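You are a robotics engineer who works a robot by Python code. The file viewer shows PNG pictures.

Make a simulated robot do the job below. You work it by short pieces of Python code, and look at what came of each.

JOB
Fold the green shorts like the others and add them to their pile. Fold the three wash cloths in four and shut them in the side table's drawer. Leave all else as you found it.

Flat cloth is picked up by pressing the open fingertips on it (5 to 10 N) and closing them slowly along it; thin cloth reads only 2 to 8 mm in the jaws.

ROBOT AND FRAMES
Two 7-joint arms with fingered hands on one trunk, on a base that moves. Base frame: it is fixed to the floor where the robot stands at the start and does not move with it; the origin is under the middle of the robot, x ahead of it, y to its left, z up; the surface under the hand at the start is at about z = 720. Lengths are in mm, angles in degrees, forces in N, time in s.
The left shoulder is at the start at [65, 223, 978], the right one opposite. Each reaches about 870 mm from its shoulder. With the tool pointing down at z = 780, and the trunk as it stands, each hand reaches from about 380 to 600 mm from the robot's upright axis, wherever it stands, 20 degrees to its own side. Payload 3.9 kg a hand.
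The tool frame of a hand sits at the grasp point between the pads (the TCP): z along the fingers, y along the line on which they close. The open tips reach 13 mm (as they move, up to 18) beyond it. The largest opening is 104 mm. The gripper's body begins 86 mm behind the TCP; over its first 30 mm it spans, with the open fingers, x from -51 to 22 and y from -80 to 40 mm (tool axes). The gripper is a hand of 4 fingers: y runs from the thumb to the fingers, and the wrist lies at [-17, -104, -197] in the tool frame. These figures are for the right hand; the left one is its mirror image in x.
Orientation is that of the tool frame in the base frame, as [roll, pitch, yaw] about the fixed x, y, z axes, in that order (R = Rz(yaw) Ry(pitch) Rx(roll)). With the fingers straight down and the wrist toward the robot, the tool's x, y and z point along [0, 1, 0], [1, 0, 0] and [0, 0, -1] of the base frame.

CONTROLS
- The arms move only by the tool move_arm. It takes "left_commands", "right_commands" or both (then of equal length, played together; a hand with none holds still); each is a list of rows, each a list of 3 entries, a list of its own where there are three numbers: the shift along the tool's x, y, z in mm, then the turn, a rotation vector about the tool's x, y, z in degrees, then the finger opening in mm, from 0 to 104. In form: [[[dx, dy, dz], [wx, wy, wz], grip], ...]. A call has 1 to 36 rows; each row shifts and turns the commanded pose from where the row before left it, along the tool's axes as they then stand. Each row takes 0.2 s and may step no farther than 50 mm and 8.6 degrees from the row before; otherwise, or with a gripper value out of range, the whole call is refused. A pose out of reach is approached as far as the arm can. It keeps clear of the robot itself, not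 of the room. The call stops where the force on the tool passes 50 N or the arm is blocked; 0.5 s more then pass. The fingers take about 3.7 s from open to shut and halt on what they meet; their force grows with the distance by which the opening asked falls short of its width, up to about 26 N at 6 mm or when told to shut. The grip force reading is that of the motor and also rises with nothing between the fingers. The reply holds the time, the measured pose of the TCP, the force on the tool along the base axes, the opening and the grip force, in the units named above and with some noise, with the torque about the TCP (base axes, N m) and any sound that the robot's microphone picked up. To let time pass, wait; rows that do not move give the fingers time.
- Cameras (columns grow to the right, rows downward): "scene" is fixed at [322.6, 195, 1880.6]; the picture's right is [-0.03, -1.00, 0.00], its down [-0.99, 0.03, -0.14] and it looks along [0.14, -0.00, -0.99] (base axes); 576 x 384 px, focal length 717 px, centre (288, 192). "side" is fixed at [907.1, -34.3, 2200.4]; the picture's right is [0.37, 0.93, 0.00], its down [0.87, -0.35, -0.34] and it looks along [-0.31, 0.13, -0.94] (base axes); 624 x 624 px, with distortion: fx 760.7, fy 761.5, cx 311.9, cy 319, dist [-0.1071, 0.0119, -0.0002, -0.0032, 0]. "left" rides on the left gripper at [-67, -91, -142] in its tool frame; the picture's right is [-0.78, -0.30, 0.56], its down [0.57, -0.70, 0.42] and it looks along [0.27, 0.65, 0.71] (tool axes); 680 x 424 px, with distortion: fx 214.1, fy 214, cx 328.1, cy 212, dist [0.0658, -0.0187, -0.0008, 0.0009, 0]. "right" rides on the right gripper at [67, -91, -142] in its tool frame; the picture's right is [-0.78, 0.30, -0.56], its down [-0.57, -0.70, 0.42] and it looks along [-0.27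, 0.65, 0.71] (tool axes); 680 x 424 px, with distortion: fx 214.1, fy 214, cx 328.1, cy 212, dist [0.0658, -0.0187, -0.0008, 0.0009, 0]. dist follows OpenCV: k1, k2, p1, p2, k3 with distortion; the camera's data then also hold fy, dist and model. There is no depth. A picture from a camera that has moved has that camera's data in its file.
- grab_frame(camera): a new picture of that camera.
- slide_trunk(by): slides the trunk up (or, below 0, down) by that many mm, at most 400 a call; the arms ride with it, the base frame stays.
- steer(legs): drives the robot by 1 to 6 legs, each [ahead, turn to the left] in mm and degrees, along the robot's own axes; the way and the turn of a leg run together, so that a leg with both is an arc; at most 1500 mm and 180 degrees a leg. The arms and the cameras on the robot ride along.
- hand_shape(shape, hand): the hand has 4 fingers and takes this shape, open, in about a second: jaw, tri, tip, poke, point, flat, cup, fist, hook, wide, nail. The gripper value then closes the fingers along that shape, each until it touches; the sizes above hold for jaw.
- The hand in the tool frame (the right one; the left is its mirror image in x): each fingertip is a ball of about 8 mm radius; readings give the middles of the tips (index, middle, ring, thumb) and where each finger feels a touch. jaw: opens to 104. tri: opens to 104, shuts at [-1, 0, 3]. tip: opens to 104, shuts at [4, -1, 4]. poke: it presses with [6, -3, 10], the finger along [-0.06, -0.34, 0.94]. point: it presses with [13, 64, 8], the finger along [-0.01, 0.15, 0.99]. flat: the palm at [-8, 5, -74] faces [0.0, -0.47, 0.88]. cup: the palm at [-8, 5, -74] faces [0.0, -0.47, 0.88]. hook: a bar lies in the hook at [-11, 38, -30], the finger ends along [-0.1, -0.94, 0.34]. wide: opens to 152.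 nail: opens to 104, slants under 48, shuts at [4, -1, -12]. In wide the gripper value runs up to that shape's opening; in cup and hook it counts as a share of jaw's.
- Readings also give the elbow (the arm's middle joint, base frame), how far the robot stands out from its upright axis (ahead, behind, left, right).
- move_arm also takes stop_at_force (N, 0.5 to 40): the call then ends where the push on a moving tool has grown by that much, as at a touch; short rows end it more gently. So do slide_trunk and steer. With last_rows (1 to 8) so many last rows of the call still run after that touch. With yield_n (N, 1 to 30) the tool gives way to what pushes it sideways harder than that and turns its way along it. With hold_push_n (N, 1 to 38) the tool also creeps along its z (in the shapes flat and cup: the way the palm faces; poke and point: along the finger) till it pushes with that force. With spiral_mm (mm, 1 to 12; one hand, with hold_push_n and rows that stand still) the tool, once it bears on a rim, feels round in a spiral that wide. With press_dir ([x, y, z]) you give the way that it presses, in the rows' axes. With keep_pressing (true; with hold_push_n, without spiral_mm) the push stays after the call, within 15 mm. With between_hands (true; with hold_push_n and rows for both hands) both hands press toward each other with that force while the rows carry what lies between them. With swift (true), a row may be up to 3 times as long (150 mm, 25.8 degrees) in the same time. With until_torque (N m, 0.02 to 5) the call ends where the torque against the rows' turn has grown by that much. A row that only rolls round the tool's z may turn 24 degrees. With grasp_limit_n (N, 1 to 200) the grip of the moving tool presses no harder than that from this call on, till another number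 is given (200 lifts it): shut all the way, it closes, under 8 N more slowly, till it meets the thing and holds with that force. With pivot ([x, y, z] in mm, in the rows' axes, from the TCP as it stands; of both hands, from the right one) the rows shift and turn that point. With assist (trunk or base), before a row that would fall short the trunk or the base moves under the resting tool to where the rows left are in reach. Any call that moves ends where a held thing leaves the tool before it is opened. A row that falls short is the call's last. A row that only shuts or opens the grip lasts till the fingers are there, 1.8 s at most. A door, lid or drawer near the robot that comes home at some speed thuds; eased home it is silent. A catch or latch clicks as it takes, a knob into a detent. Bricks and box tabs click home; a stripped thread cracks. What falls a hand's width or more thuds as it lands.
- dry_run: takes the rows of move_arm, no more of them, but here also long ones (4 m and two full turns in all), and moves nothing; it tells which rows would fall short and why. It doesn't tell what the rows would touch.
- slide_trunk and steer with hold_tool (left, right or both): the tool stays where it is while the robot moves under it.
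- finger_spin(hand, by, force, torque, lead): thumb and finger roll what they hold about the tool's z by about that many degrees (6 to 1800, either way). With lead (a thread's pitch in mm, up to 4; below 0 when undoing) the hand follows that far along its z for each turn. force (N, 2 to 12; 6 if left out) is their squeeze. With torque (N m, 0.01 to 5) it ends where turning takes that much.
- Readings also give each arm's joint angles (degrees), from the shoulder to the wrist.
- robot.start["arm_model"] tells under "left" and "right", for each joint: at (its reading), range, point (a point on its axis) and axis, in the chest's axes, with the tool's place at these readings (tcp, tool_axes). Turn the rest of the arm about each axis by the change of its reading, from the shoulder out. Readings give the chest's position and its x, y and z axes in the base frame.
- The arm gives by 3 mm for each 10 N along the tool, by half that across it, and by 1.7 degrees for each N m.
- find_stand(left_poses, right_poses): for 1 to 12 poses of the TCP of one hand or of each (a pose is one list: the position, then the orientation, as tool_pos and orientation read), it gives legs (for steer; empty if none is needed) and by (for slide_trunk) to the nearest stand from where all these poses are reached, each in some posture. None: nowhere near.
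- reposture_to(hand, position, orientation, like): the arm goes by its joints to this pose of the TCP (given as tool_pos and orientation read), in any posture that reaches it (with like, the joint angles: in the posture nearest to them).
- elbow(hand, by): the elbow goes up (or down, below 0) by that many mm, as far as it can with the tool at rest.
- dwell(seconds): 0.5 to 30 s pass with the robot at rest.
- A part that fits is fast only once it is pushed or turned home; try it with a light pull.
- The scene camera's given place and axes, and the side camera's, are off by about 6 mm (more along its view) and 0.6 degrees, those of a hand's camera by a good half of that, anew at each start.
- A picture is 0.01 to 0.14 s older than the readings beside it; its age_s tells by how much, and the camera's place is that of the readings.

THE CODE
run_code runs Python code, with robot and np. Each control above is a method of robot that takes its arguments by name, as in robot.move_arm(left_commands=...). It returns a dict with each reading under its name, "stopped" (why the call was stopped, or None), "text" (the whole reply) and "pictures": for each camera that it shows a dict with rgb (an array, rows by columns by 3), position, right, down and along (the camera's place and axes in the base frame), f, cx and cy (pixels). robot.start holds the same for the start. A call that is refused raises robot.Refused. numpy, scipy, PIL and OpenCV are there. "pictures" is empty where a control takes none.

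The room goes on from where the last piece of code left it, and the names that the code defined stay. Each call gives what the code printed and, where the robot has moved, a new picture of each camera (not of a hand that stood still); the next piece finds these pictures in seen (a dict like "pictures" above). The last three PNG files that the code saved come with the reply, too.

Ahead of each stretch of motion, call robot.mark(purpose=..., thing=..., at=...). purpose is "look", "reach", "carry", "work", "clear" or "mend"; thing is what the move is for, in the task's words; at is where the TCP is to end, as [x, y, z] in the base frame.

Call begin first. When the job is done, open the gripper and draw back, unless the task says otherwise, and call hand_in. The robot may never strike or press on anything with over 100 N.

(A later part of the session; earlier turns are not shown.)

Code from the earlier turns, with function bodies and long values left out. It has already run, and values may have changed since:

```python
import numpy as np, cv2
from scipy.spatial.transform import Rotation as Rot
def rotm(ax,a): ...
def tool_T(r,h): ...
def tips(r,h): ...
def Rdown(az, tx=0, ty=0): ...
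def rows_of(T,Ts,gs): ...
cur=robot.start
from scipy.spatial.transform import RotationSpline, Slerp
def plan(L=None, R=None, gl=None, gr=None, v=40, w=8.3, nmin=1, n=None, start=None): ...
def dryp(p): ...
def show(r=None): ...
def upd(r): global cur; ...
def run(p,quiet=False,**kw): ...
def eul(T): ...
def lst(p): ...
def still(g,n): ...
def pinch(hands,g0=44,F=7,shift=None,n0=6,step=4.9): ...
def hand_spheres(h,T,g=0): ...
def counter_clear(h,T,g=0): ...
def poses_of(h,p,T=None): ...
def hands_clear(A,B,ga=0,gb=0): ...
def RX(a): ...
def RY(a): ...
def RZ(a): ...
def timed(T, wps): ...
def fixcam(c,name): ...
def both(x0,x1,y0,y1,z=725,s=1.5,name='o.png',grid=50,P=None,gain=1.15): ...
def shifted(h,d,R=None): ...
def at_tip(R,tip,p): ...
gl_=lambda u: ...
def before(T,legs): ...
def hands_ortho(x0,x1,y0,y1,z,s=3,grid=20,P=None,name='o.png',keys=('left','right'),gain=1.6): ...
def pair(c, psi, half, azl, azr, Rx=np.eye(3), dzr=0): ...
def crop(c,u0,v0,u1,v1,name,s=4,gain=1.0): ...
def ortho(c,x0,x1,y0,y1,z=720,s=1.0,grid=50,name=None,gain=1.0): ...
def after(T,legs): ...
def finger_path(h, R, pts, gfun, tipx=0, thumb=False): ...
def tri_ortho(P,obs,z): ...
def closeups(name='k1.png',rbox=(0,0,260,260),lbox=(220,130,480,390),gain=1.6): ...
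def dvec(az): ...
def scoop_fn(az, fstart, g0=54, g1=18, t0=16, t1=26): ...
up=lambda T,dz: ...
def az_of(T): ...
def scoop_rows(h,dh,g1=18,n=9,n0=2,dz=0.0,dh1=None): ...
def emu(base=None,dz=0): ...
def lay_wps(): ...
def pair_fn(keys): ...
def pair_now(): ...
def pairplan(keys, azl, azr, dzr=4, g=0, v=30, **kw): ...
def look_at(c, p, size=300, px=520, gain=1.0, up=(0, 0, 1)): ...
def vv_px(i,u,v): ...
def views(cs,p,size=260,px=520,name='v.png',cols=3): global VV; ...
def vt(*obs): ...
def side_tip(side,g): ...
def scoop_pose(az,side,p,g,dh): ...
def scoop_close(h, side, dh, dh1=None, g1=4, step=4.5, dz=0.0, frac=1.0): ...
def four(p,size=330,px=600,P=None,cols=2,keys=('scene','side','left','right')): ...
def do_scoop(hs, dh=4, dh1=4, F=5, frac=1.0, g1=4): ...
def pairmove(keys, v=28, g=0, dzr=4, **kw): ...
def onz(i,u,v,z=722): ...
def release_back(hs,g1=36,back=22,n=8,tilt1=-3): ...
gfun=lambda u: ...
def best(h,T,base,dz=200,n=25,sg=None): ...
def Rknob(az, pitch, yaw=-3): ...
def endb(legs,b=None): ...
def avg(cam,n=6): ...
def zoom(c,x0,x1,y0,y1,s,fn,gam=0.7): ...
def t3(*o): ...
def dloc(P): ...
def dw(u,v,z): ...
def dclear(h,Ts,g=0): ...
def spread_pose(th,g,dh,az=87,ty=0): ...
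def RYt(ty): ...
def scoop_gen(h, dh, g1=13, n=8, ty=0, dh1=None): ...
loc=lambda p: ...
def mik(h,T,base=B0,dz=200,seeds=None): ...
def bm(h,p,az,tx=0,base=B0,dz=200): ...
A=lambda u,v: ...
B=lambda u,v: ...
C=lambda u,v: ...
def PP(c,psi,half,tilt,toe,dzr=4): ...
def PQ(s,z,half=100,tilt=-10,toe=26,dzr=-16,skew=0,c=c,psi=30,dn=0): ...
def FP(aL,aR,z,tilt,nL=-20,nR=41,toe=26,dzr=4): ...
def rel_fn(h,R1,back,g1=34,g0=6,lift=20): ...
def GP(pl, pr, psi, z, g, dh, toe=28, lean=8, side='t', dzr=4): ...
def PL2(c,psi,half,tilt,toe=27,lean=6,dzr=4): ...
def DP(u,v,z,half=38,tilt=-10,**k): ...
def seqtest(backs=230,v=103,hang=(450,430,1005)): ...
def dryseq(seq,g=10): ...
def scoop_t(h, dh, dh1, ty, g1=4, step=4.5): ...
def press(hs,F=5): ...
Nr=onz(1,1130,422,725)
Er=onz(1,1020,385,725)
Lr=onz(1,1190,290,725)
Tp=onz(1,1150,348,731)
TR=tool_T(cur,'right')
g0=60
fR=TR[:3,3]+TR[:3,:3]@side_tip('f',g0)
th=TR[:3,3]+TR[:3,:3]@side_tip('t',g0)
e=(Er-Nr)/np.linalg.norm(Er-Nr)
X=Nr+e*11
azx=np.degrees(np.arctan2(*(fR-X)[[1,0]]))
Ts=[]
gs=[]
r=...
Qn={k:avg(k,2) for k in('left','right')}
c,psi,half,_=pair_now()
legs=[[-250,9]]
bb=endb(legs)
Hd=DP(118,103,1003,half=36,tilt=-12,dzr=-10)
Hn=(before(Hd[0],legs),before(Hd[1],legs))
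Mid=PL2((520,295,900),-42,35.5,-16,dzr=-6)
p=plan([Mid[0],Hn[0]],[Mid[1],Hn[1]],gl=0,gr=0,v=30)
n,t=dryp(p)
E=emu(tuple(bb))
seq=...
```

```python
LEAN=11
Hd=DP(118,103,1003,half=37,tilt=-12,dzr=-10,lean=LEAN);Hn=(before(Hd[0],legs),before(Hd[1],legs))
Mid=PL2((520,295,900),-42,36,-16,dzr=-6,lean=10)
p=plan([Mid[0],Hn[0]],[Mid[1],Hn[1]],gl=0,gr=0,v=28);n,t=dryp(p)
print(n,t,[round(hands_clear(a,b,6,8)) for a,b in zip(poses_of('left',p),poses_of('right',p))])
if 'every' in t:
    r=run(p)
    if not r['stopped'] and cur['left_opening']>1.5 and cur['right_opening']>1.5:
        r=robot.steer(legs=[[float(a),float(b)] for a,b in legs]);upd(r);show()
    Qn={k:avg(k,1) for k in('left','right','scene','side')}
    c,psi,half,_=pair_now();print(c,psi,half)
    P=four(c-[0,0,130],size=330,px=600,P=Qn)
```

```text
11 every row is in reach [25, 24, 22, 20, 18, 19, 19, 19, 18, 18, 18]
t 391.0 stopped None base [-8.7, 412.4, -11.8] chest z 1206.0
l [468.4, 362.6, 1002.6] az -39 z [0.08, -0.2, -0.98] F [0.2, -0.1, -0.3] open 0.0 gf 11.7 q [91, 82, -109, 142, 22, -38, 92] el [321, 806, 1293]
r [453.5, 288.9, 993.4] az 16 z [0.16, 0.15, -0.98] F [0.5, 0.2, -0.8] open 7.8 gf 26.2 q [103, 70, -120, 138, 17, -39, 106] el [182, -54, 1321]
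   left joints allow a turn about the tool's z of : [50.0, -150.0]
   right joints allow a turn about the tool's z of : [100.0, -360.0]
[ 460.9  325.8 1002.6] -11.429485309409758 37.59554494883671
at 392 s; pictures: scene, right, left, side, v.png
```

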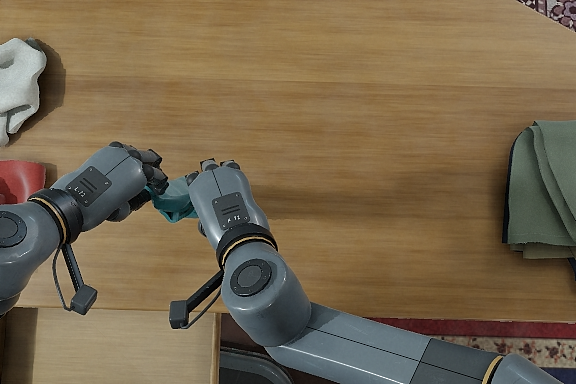

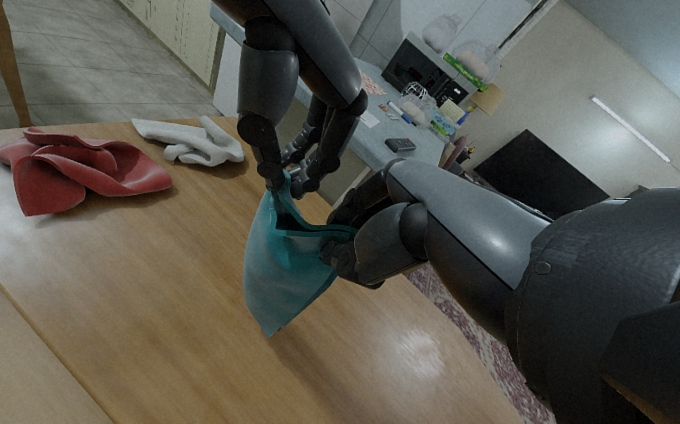

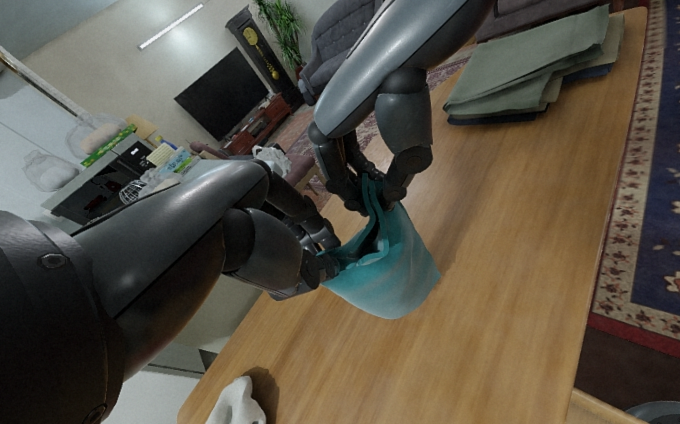

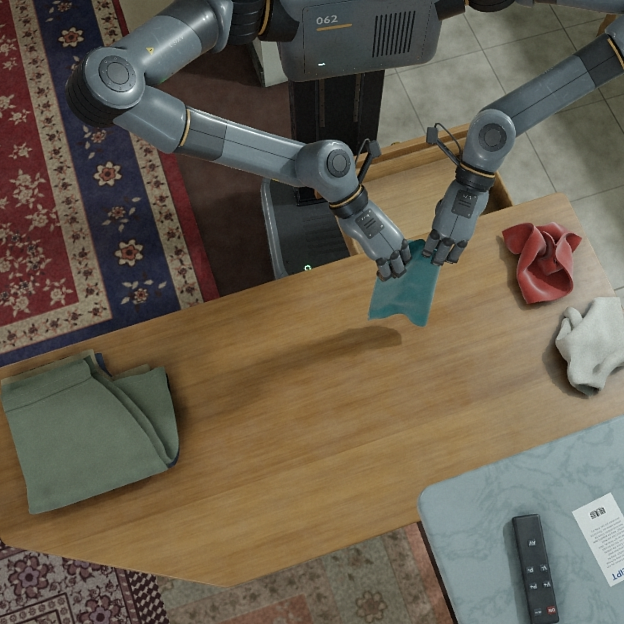

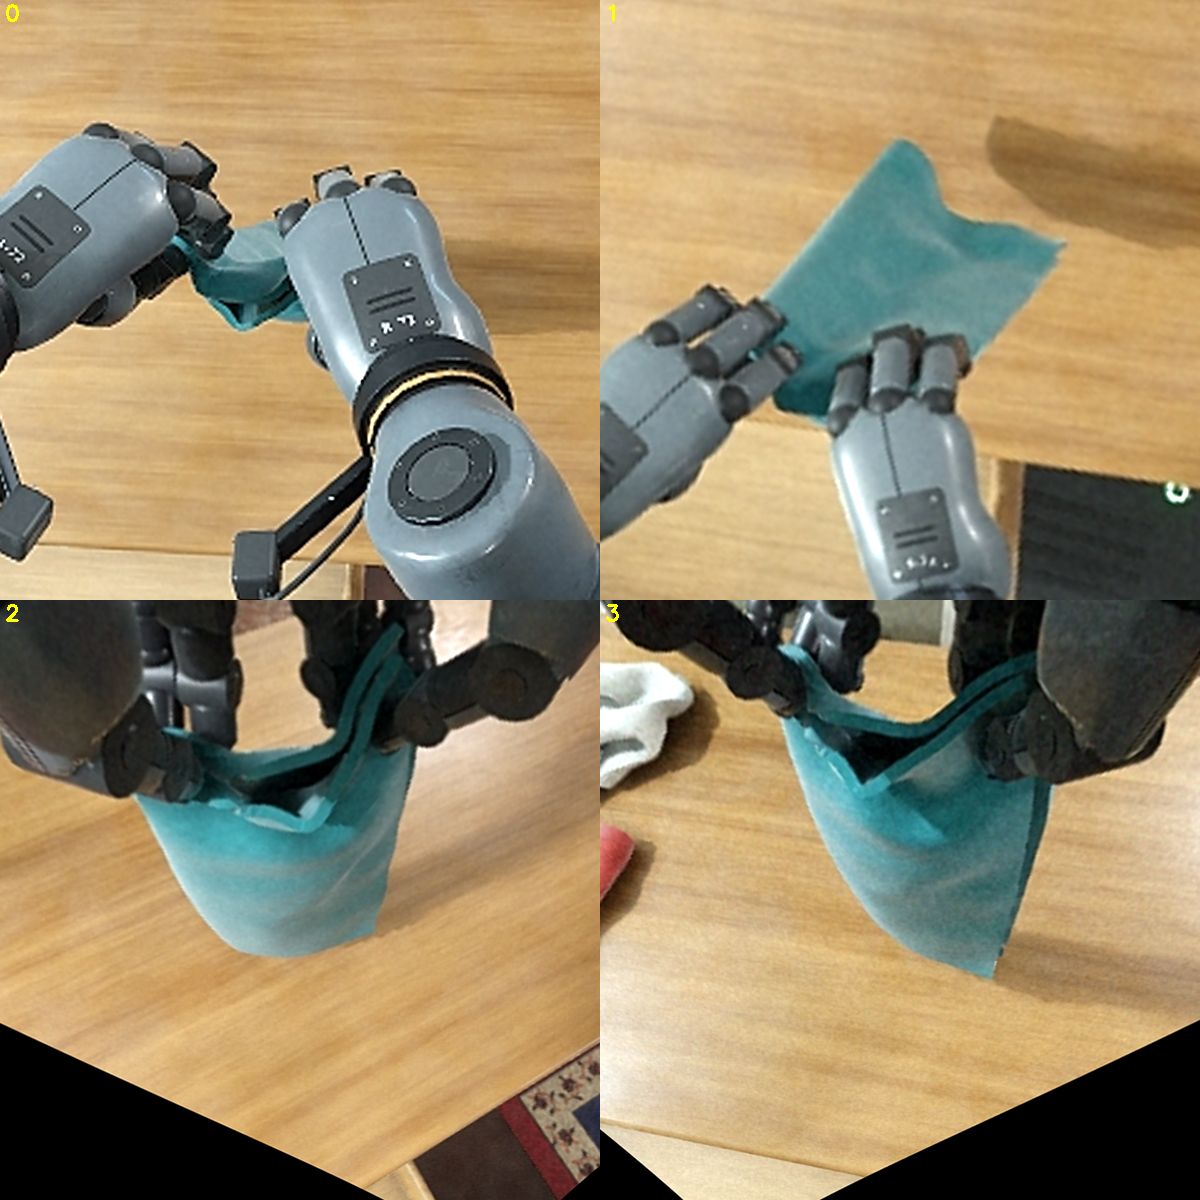

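```python
print('bottom R',vt((1,1064,243),(2,375,935),(3,993,978)),'bottom L',vt((1,898,142),(0,240,232)))
r=robot.steer(legs=[[float(a),float(b)] for a,b in legs]);upd(r);show()
Qn={k:avg(k,1) for k in('left','right','scene','side')}
c,psi,half,_=pair_now();print(c,psi,half,dloc(c))
P=four(c-[0,0,200],size=420,px=600,P=Qn)
```

```text
bottom R (array([463.7, 258. , 752.8]), array([1.4, 5.2, 4.5])) bottom L (array([517.9, 371.5, 742.9]), array([8.9, 8.9]))
t 394.8 stopped None base [-253.6, 445.6, -3.4] chest z 1206.0
l [222.8, 469.5, 1003.9] az -31 z [0.11, -0.18, -0.98] F [0.0, -0.2, -0.2] open 0.3 gf 11.5 q [91, 82, -109, 142, 22, -38, 91] el [11, 885, 1293]
r [219.4, 394.6, 994.8] az 25 z [0.14, 0.17, -0.98] F [0.4, -0.1, -0.8] open 7.8 gf 26.3 q [103, 70, -120, 138, 17, -39, 106] el [5, 13, 1321]
[ 221.1  432.1 1003.9] -2.5990922546168758 37.4885649231869 [ 118.1  102.9 1003.9]
at 395 s; pictures: scene, right, left, side, v.png
```

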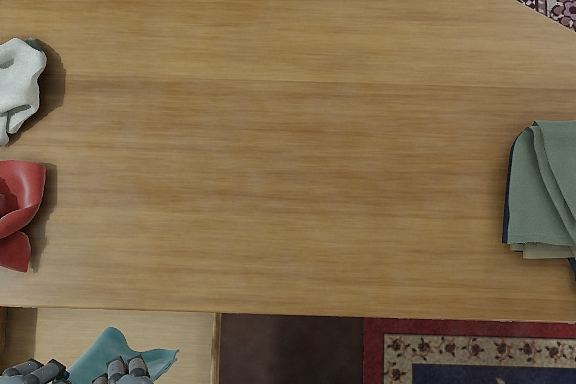

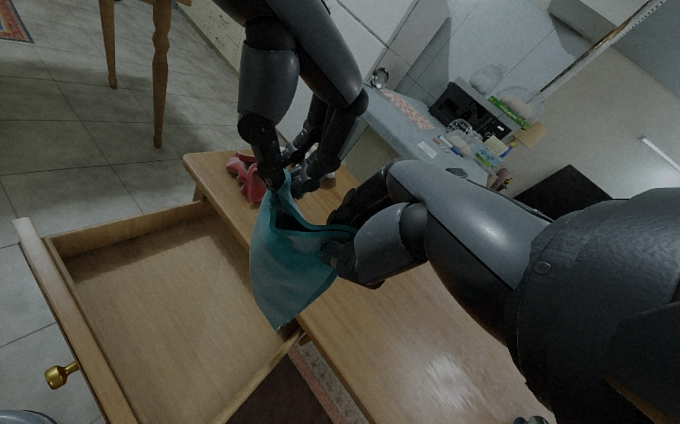

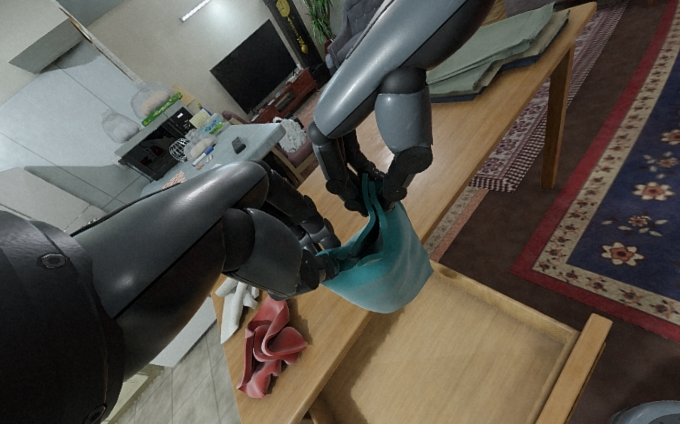

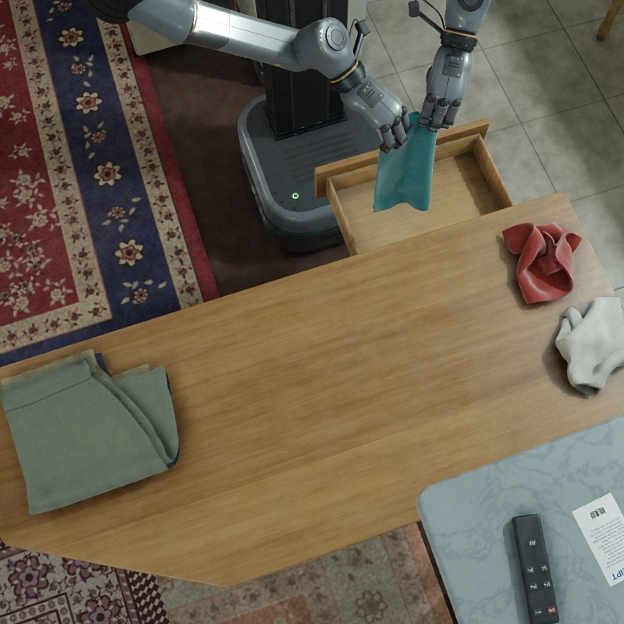

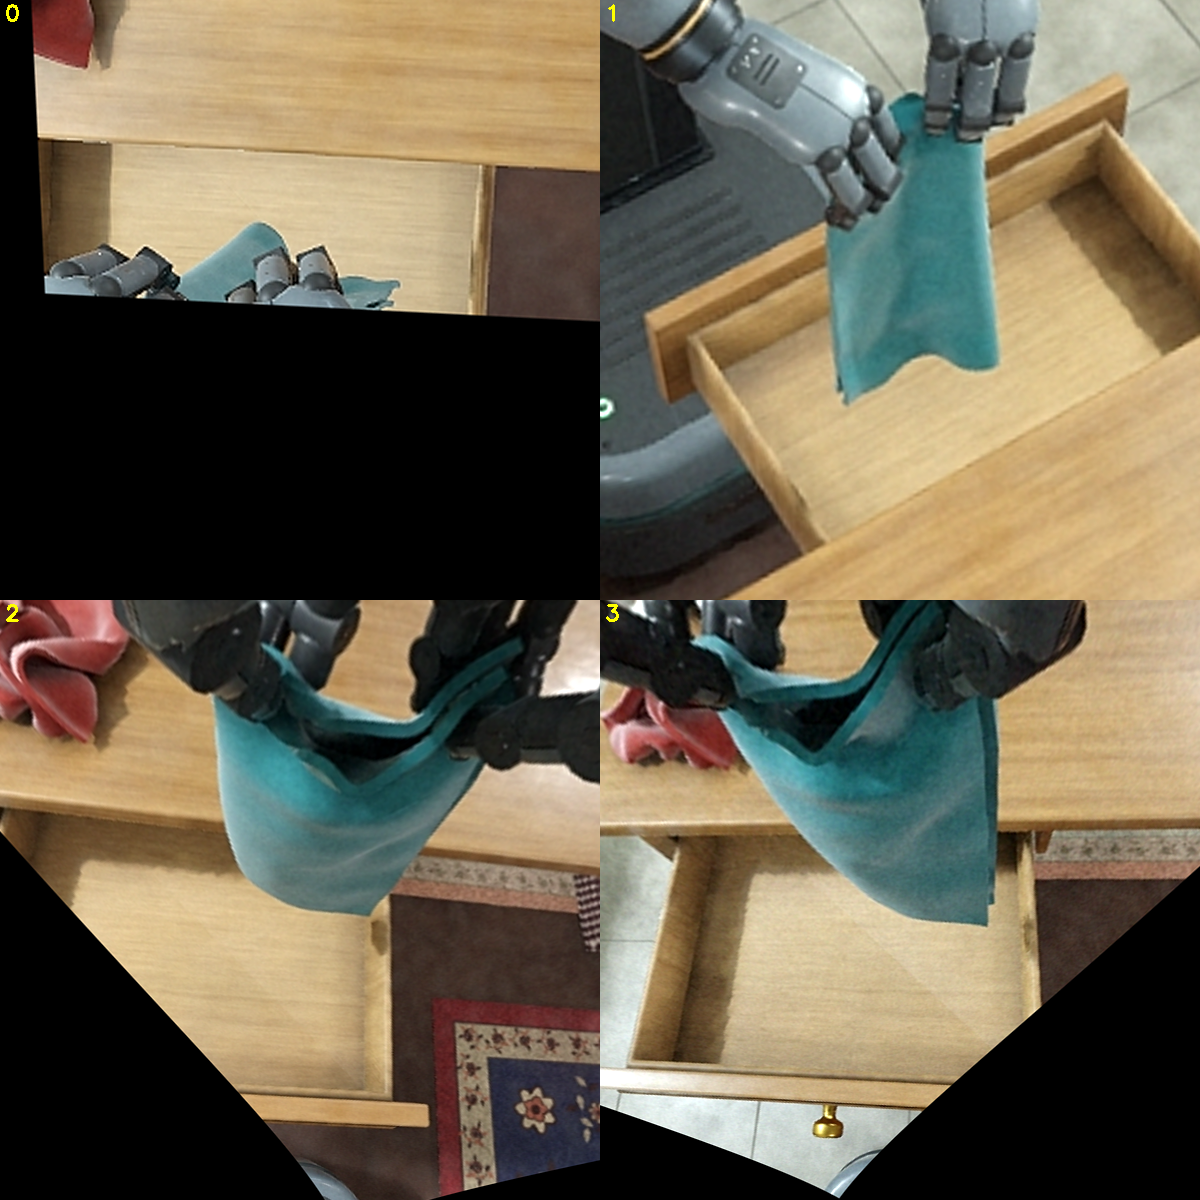

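```python
for nm,q in[('R floor FL',onz(3,672,1062,600)),('R rim FL',onz(3,634,1062,666)),('R rim right',onz(3,1035,1000,666)),('L rim FR',onz(2,386,1096,662)),('L floor FR',onz(2,366,1088,596)),('R table edge',onz(3,1100,829,723)),('L table edge',onz(2,150,820,719))]: print(nm,np.round(dloc(q)))
V0=106
def DK(u,z,tilt,half=40,dzr=-15,v=None,lean=9): return DP(u,V0 if v is None else v,z,half=half,tilt=tilt,dzr=dzr,lean=lean)
K=[DK(70,945,-6,39,-12),DK(40,888,0),DK(62,852,0),DK(120,798,0),DK(180,742,0)]
p=plan([k[0] for k in K],[k[1] for k in K],gl=0,gr=0,v=22);n,t=dryp(p)
print(n,t,min(hands_clear(a,b,6,8) for a,b in zip(poses_of('left',p),poses_of('right',p))),dclear('left',poses_of('left',p),6),dclear('right',poses_of('right',p),8))
```

```text
R floor FL [ 12. 368. 600.]
R rim FL [  8. 367. 666.]
R rim right [ 77.  -5. 666.]
L rim FR [ -6.  -4. 662.]
L floor FR [  1.  -4. 596.]
R table edge [218. -61. 723.]
L table edge [213. 230. 719.]
19 every row is in reach 19.32657095285243 {'top': 8, 'rwall': 142, 'lwall': 204, 'front': 160, 'panel': 144} {'top': 1, 'rwall': 60, 'lwall': 288, 'front': 148, 'panel': 133}
at 399 s; pictures: scene, side
```

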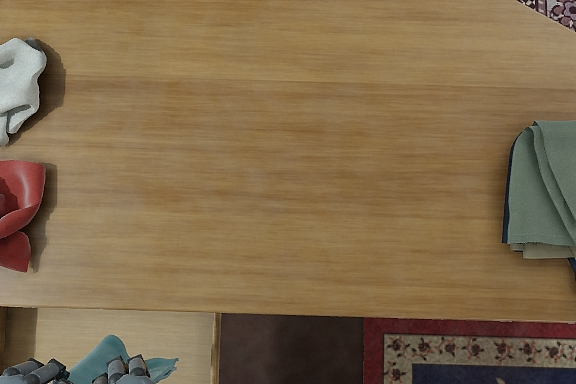

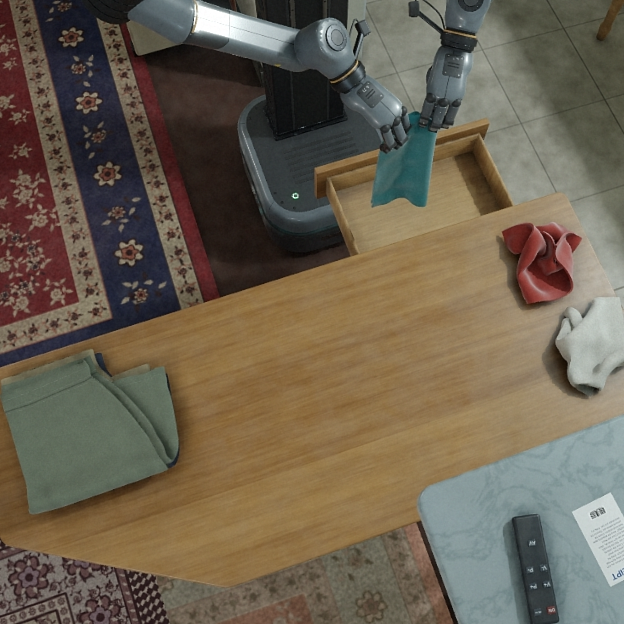

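```python
K=[DK(70,945,-6,39,-12),DK(40,888,0),DK(62,852,0),DK(118,802,-3),DK(168,757,-8,dzr=-12)]
p=plan([k[0] for k in K],[k[1] for k in K],gl=0,gr=0,v=22);n,t=dryp(p)
print(n,t,dclear('right',poses_of('right',p),8))
if 'every' in t:
    robot.mark(purpose='work',thing='teal wash cloth',at=lst(dw(92,106,620)))
    r=run(p)
    Qn={k:avg(k,1) for k in('left','right','scene','side')}
    P=four(dw(125,105,625),size=280,px=600,P=Qn)
```

```text
18 every row is in reach {'top': 20, 'rwall': 78, 'lwall': 292, 'front': 149, 'panel': 133}
t 402.6 stopped None base [-253.5, 445.6, -3.3] chest z 1206.3
l [273.7, 472.2, 755.6] az -30 z [0.06, -0.14, -0.99] F [0.1, -1.4, -0.3] open 0.0 gf 20.5 q [66, 53, -113, 100, -12, -27, 116] el [79, 819, 1153]
r [268.6, 392.8, 744.1] az 25 z [0.07, 0.14, -0.99] F [0.2, 2.1, -0.4] open 7.7 gf 25.6 q [68, 45, -114, 96, -9, -30, 116] el [57, 65, 1142]
   left joints allow a turn about the tool's z of : [340.0, -140.0]
   right joints allow a turn about the tool's z of : [70.0, -340.0]
at 403 s; pictures: scene, right, left, side, v.png
```

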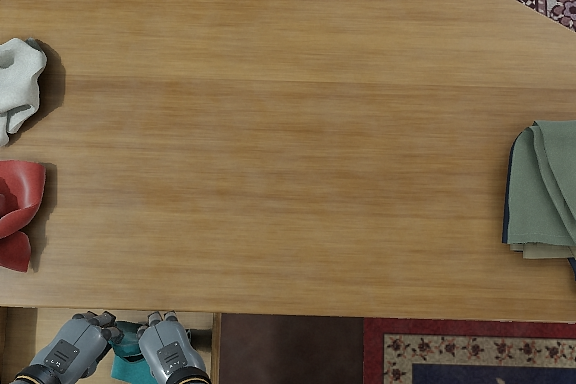

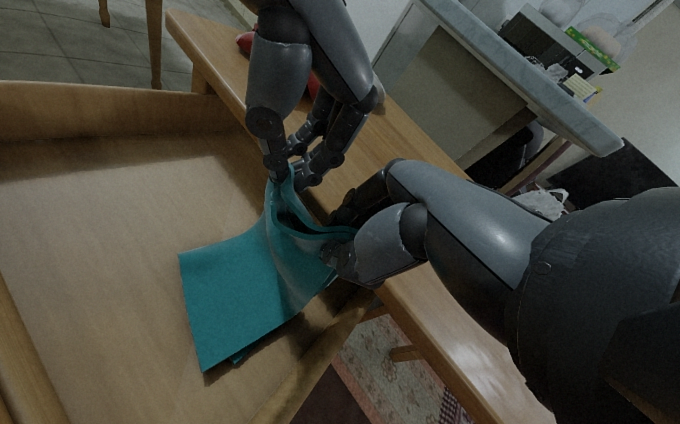

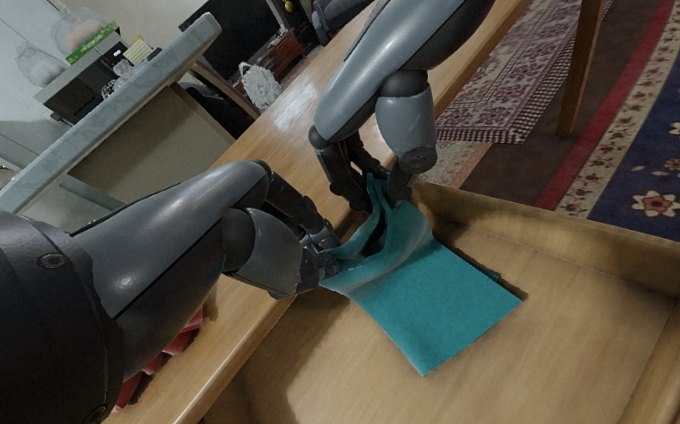

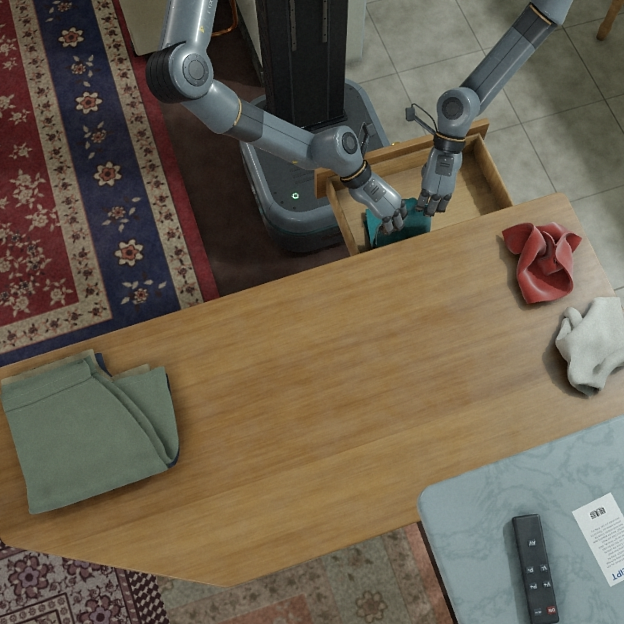

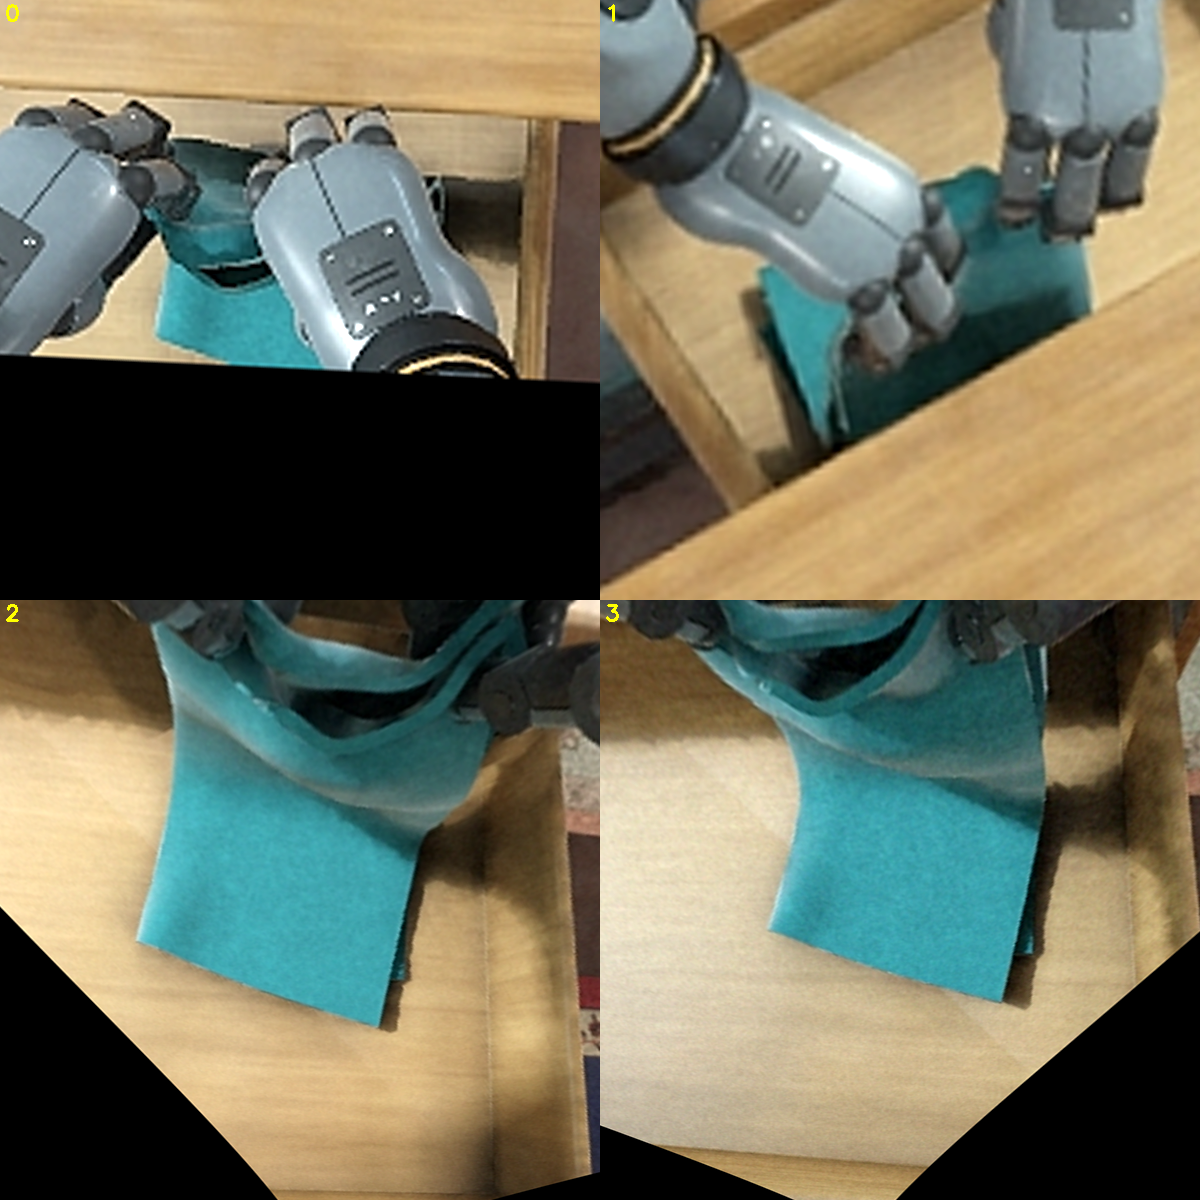

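```python
cL=onz(2,137,940,607);cR=onz(3,1002,1001,610);cLr=onz(3,770,931,611);cRl=onz(2,380,1027,606)
print(np.round(dloc(cL)),np.round(dloc(cLr)),np.round(dloc(cR)),np.round(dloc(cRl)),'bottom corner',np.round(dloc(onz(3,1033,953,603))))
d=cL-cRl;psi=np.degrees(np.arctan2(-d[0],d[1]));print(psi,np.linalg.norm(d),'sides',onz(2,172,800,607)-cL,onz(3,1035,840,610)-cR)
psi=psi+1;F=dvec(psi);N=dvec(psi+90)
def FD(aL,aR,z,tilt,nL=-17,nR=28,lean=8,dzr=2,toe=27):
    a,b=PL2((0,0,0),psi,0,tilt,toe=toe,lean=lean)
    a[:3,3]=np.r_[(cL+aL*F+nL*N)[:2],z];b[:3,3]=np.r_[(cR+aR*F+nR*N)[:2],z+dzr];return a,b
print([(np.array(cur[h+'_tool_pos'])-c_)@X for h,c_ in(('left',cL),('right',cR)) for X in(F,N)])
K=[FD(58,80,712,-10,nL=-20,nR=24,dzr=-8),FD(36,56,668,-16,nL=-18,nR=26,dzr=-2),FD(17,36,633,-18)]
p=plan([k[0] for k in K],[k[1] for k in K],gl=0,gr=0,v=18);n,t=dryp(p)
PL_,PR_=poses_of('left',p),poses_of('right',p)
print(n,t,[round(np.linalg.norm(a[:3,3]-b[:3,3])) for a,b in zip(PL_,PR_)],min(hands_clear(a,b,6,8) for a,b in zip(PL_,PR_)),dclear('left',PL_,6),dclear('right',PR_,8))
```

```text
[103. 178. 607.] [113. 172. 611.] [ 82.  58. 610.] [ 71.  60. 606.] bottom corner [106.  43. 603.]
-18.33644178691916 122.87183262000939 sides [ 72.  -12.1   0. ] [ 78.4 -20.    0. ]
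[np.float64(71.31460099071238), np.float64(-15.30585115573604), np.float64(81.16111433773602), np.float64(29.489102976087732)]
12 every row is in reach [81, 83, 83, 84, 84, 84, 85, 84, 84, 83, 82, 82] 22.299690177783255 {'top': 17, 'rwall': 124, 'lwall': 98, 'front': 52, 'panel': 29} {'top': 13, 'rwall': 30, 'lwall': 251, 'front': 46, 'panel': 28}
at 403 s; pictures: scene, side
```

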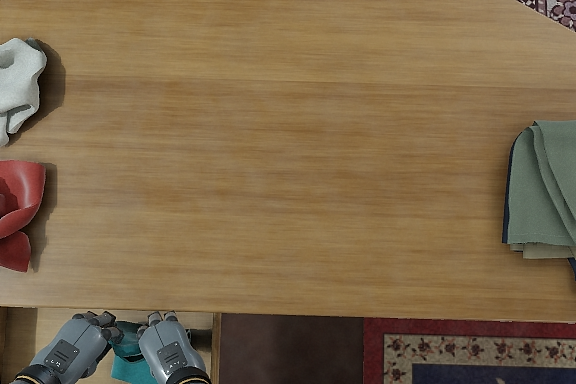

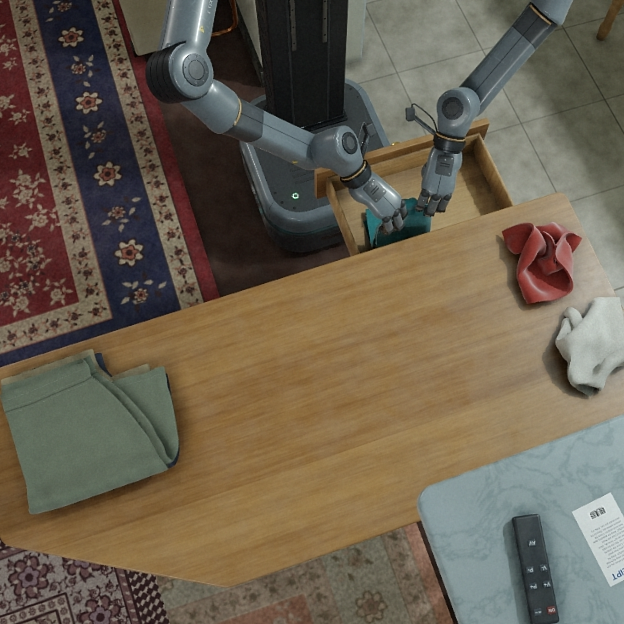

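```python
K=[FD(58,74,712,-10,nL=-20,nR=28,dzr=-8),FD(36,54,668,-16,nL=-21,nR=31,dzr=-2),FD(17,36,633,-18,nL=-21,nR=31)]
p=plan([k[0] for k in K],[k[1] for k in K],gl=0,gr=0,v=18);n,t=dryp(p)
PL_,PR_=poses_of('left',p),poses_of('right',p)
print(n,t,[round(np.linalg.norm(a[:3,3]-b[:3,3])) for a,b in zip(PL_,PR_)],min(hands_clear(a,b,6,8) for a,b in zip(PL_,PR_)),dclear('right',PR_,8))
if 'every' in t:
    r=run(p)
    Qn={k:avg(k,2) for k in('left','right','scene','side')}
    P=four(dw(135,108,612),size=230,px=650,P=Qn)
```

```text
12 every row is in reach [80, 80, 79, 79, 79, 78, 78, 77, 75, 75, 75, 75] 19.419171748259735 {'top': 17, 'rwall': 35, 'lwall': 249, 'front': 47, 'panel': 28}
t 406.3 stopped None base [-253.5, 445.6, -3.3] chest z 1206.4
l [219.9, 483.2, 633.8] az -46 z [0.2, -0.19, -0.96] F [0.7, -0.5, 0.2] open 0.0 gf 12.1 q [9, 36, -53, 74, -73, 4, 104] el [-101, 804, 963]
r [227.5, 407.2, 634.7] az 11 z [0.28, 0.04, -0.96] F [0.4, 0.2, -0.4] open 7.7 gf 26.0 q [50, 27, -116, 79, -23, -55, 130] el [28, 123, 1034]
   left joints allow a turn about the tool's z of : [310.0, -70.0]
   right joints allow a turn about the tool's z of : [70.0, -50.0]
at 406 s; pictures: scene, right, left, side, v.png
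```

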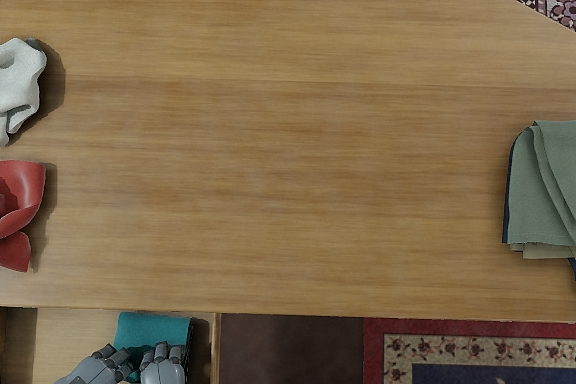

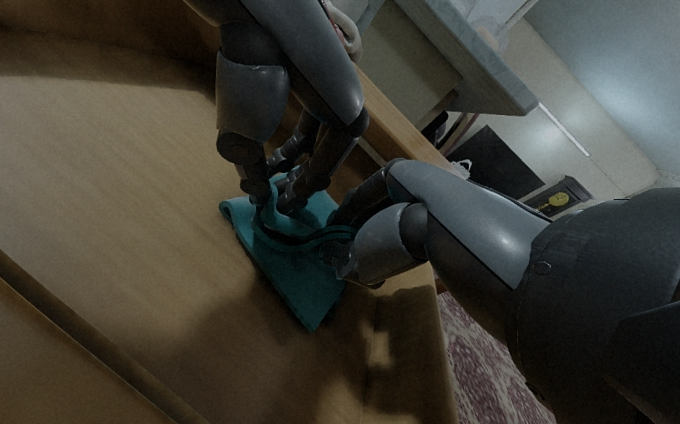

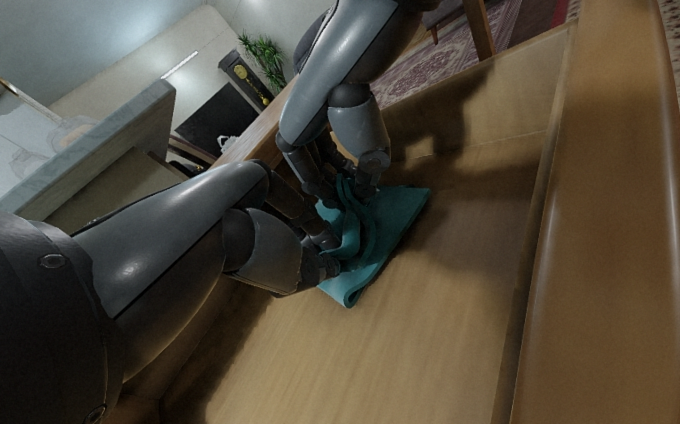

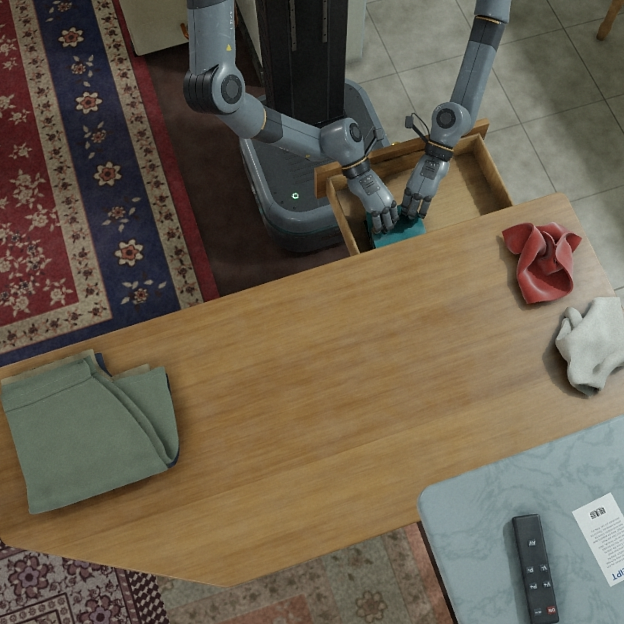

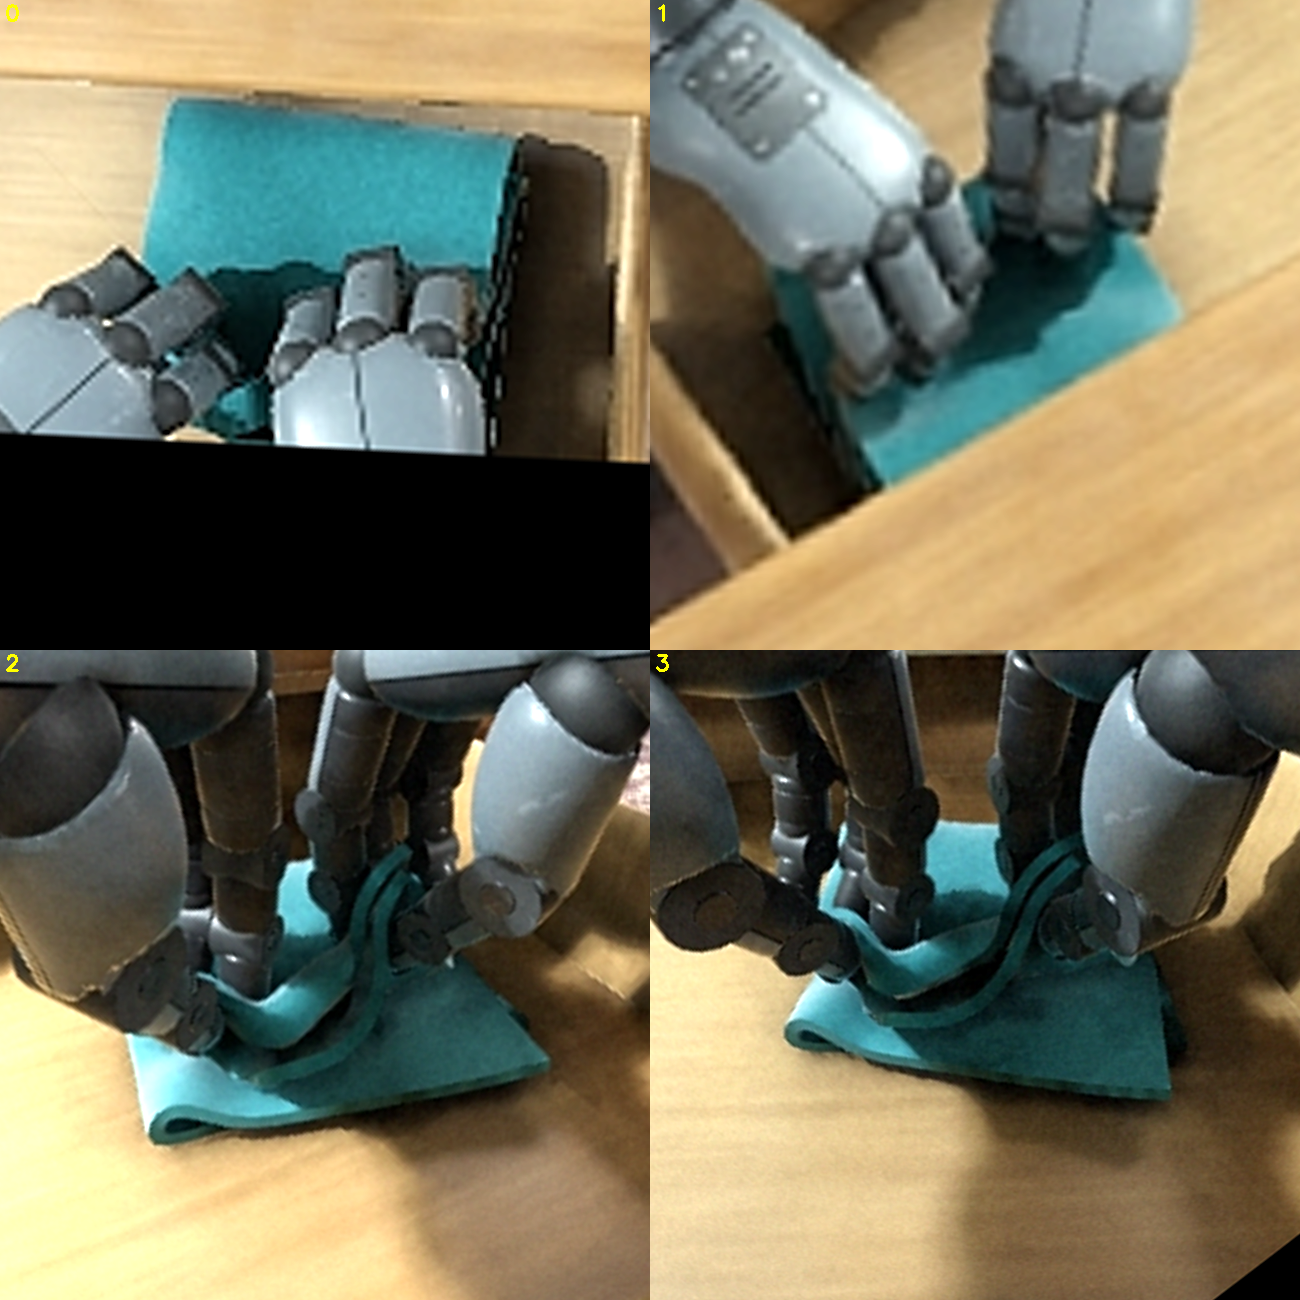

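```python
cL2=onz(2,150,1128,605);cR2=onz(3,1170,1090,609);print(cL2-cL,cR2-cR)
d=cL2-onz(2,548,1060,605);psi=np.degrees(np.arctan2(-d[0],d[1]));F=dvec(psi);N=dvec(psi+90);print(psi)
print([round((np.array(cur[h+'_tool_pos'])-c_)@X) for h,c_ in(('left',cL2),('right',cR2)) for X in(F,N)])
print('top corners R',vt((2,403,848),(3,1080,838)),'mid edge',vt((2,262,1078),(3,900,1020)),vt((2,265,1045),(3,893,995)))
print(tips(cur,'left'),tips(cur,'right'))
```

```text
[-1.9  2.1 -2. ] [ 2.6 -4.7 -1. ]
-17.110618384419784
[19, -22, 34, 35]
top corners R (array([245. , 402.4, 654.8]), array([4.5, 4.5])) mid edge (array([236.8, 465.2, 584.8]), array([6.1, 6.1])) (array([230.1, 465.8, 605.6]), array([5.4, 5.4]))
[[222.  470.8 631.3]
 [234.8 482.4 630.1]
 [241.2 503.4 634.1]
 [216.7 489.9 629. ]] [[240.5 417.8 634.6]
 [242.6 398.4 633.7]
 [238.8 378.9 637.6]
 [224.2 409.3 633.6]]
at 406 s; pictures: none, as the robot has not moved
```

```python
p=plan([shifted('left',-F*6+N*1+[0,0,-7])],[shifted('right',-F*2-N*2+[0,0,-6])],gl=0,gr=0,n=2)
r=run(p,quiet=True)
robot.mark(purpose='clear',thing='teal wash cloth',at=lst(dw(80,110,720)))
RL,RR=[X[:3,:3] for X in PL2((0,0,0),psi,0,0,toe=27,lean=6)]
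def rel2(h,R1,back,out,g0=8,g1=30,lift=75):
    T=tool_T(cur,h);f0=T[:3,3]+T[:3,:3]@np.array([0,10,3.7]);S=Slerp([0,0.4,1],Rot.from_matrix([T[:3,:3],R1,R1]))
    gf=lambda u:min(g1,g0+(g1-g0)*u/0.35)
    return finger_path(h,lambda u:S(np.clip(u,0,1)).as_matrix(),[(0,f0),(0.3,f0+back*0.1+[0,0,-1]),(0.6,f0+back*0.8+out*0.6+[0,0,1]),(0.72,f0+back+out+[0,0,14]),(1,f0+back*0.6+out*1.5+[0,0,lift])],lambda u:gf(u) if u>0.001 else 4),gf
fl,gf=rel2('left',RL,-F*22,N*5);fr,_=rel2('right',RR,-F*40,-N*6)
p=plan(fl,fr,gl=gf,gr=gf,n=12);n,t=dryp(p)
PL_,PR_=poses_of('left',p),poses_of('right',p)
print(n,t,max(np.linalg.norm(r_[1]) for k in p for r_ in p[k]),min(hands_clear(a,b,30,30) for a,b in zip(PL_,PR_)),dclear('left',PL_,30),dclear('right',PR_,30))
```

```text
12 every row is in reach 4.181469369882833 21.474753668685402 {'top': 54, 'rwall': 120, 'lwall': 96, 'front': 42, 'panel': 26} {'top': 51, 'rwall': 34, 'lwall': 249, 'front': 23, 'panel': 23}
at 407 s; pictures: scene, right, left, side
```

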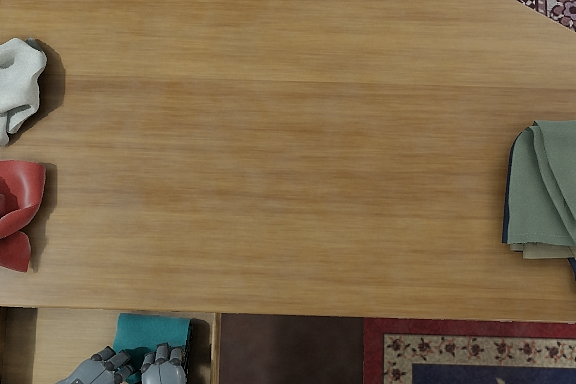

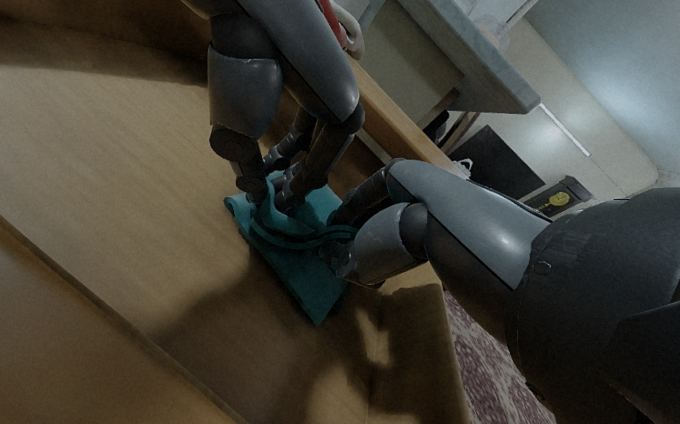

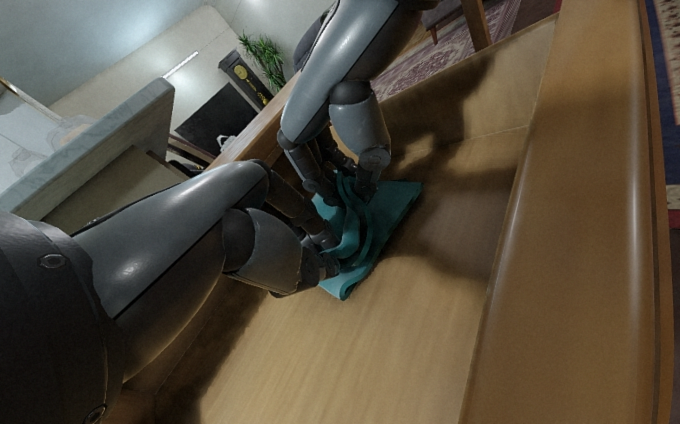

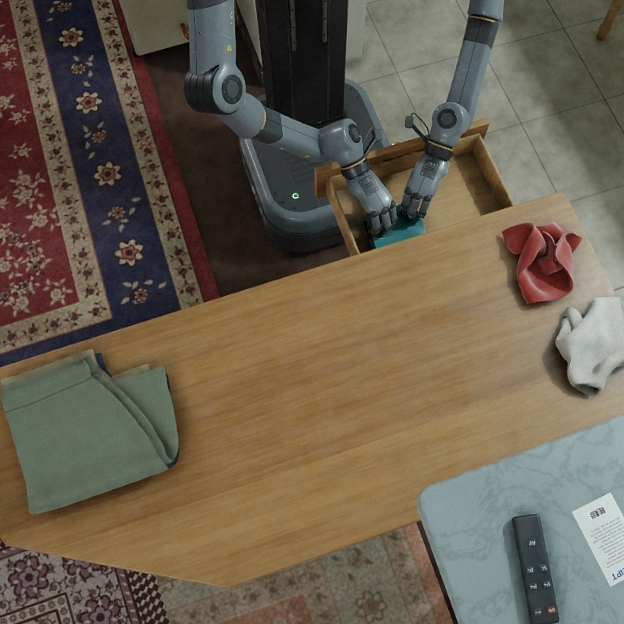

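```python
print(dryp(p))
r=run(p)
```

```text
(12, 'every row is in reach')
t 410.1 stopped None base [-253.5, 445.6, -3.3] chest z 1206.0
l [196.4, 506.4, 703.7] az -44 z [-0.07, -0.08, -0.99] F [-0.3, 0.3, 0.2] open 31.4 gf 0.1 q [66, 55, -121, 98, -32, -15, 126] el [73, 828, 1153]
r [186.9, 401.0, 706.8] az 10 z [-0.02, 0.1, -0.99] F [0.3, 0.4, -0.9] open 29.6 gf 0.0 q [62, 41, -116, 105, -1, -51, 120] el [50, 74, 1108]
   left joints allow a turn about the tool's z of : [330.0, -80.0]
   right joints allow a turn about the tool's z of : [120.0, -360.0]
at 410 s; pictures: scene, right, left, side
```

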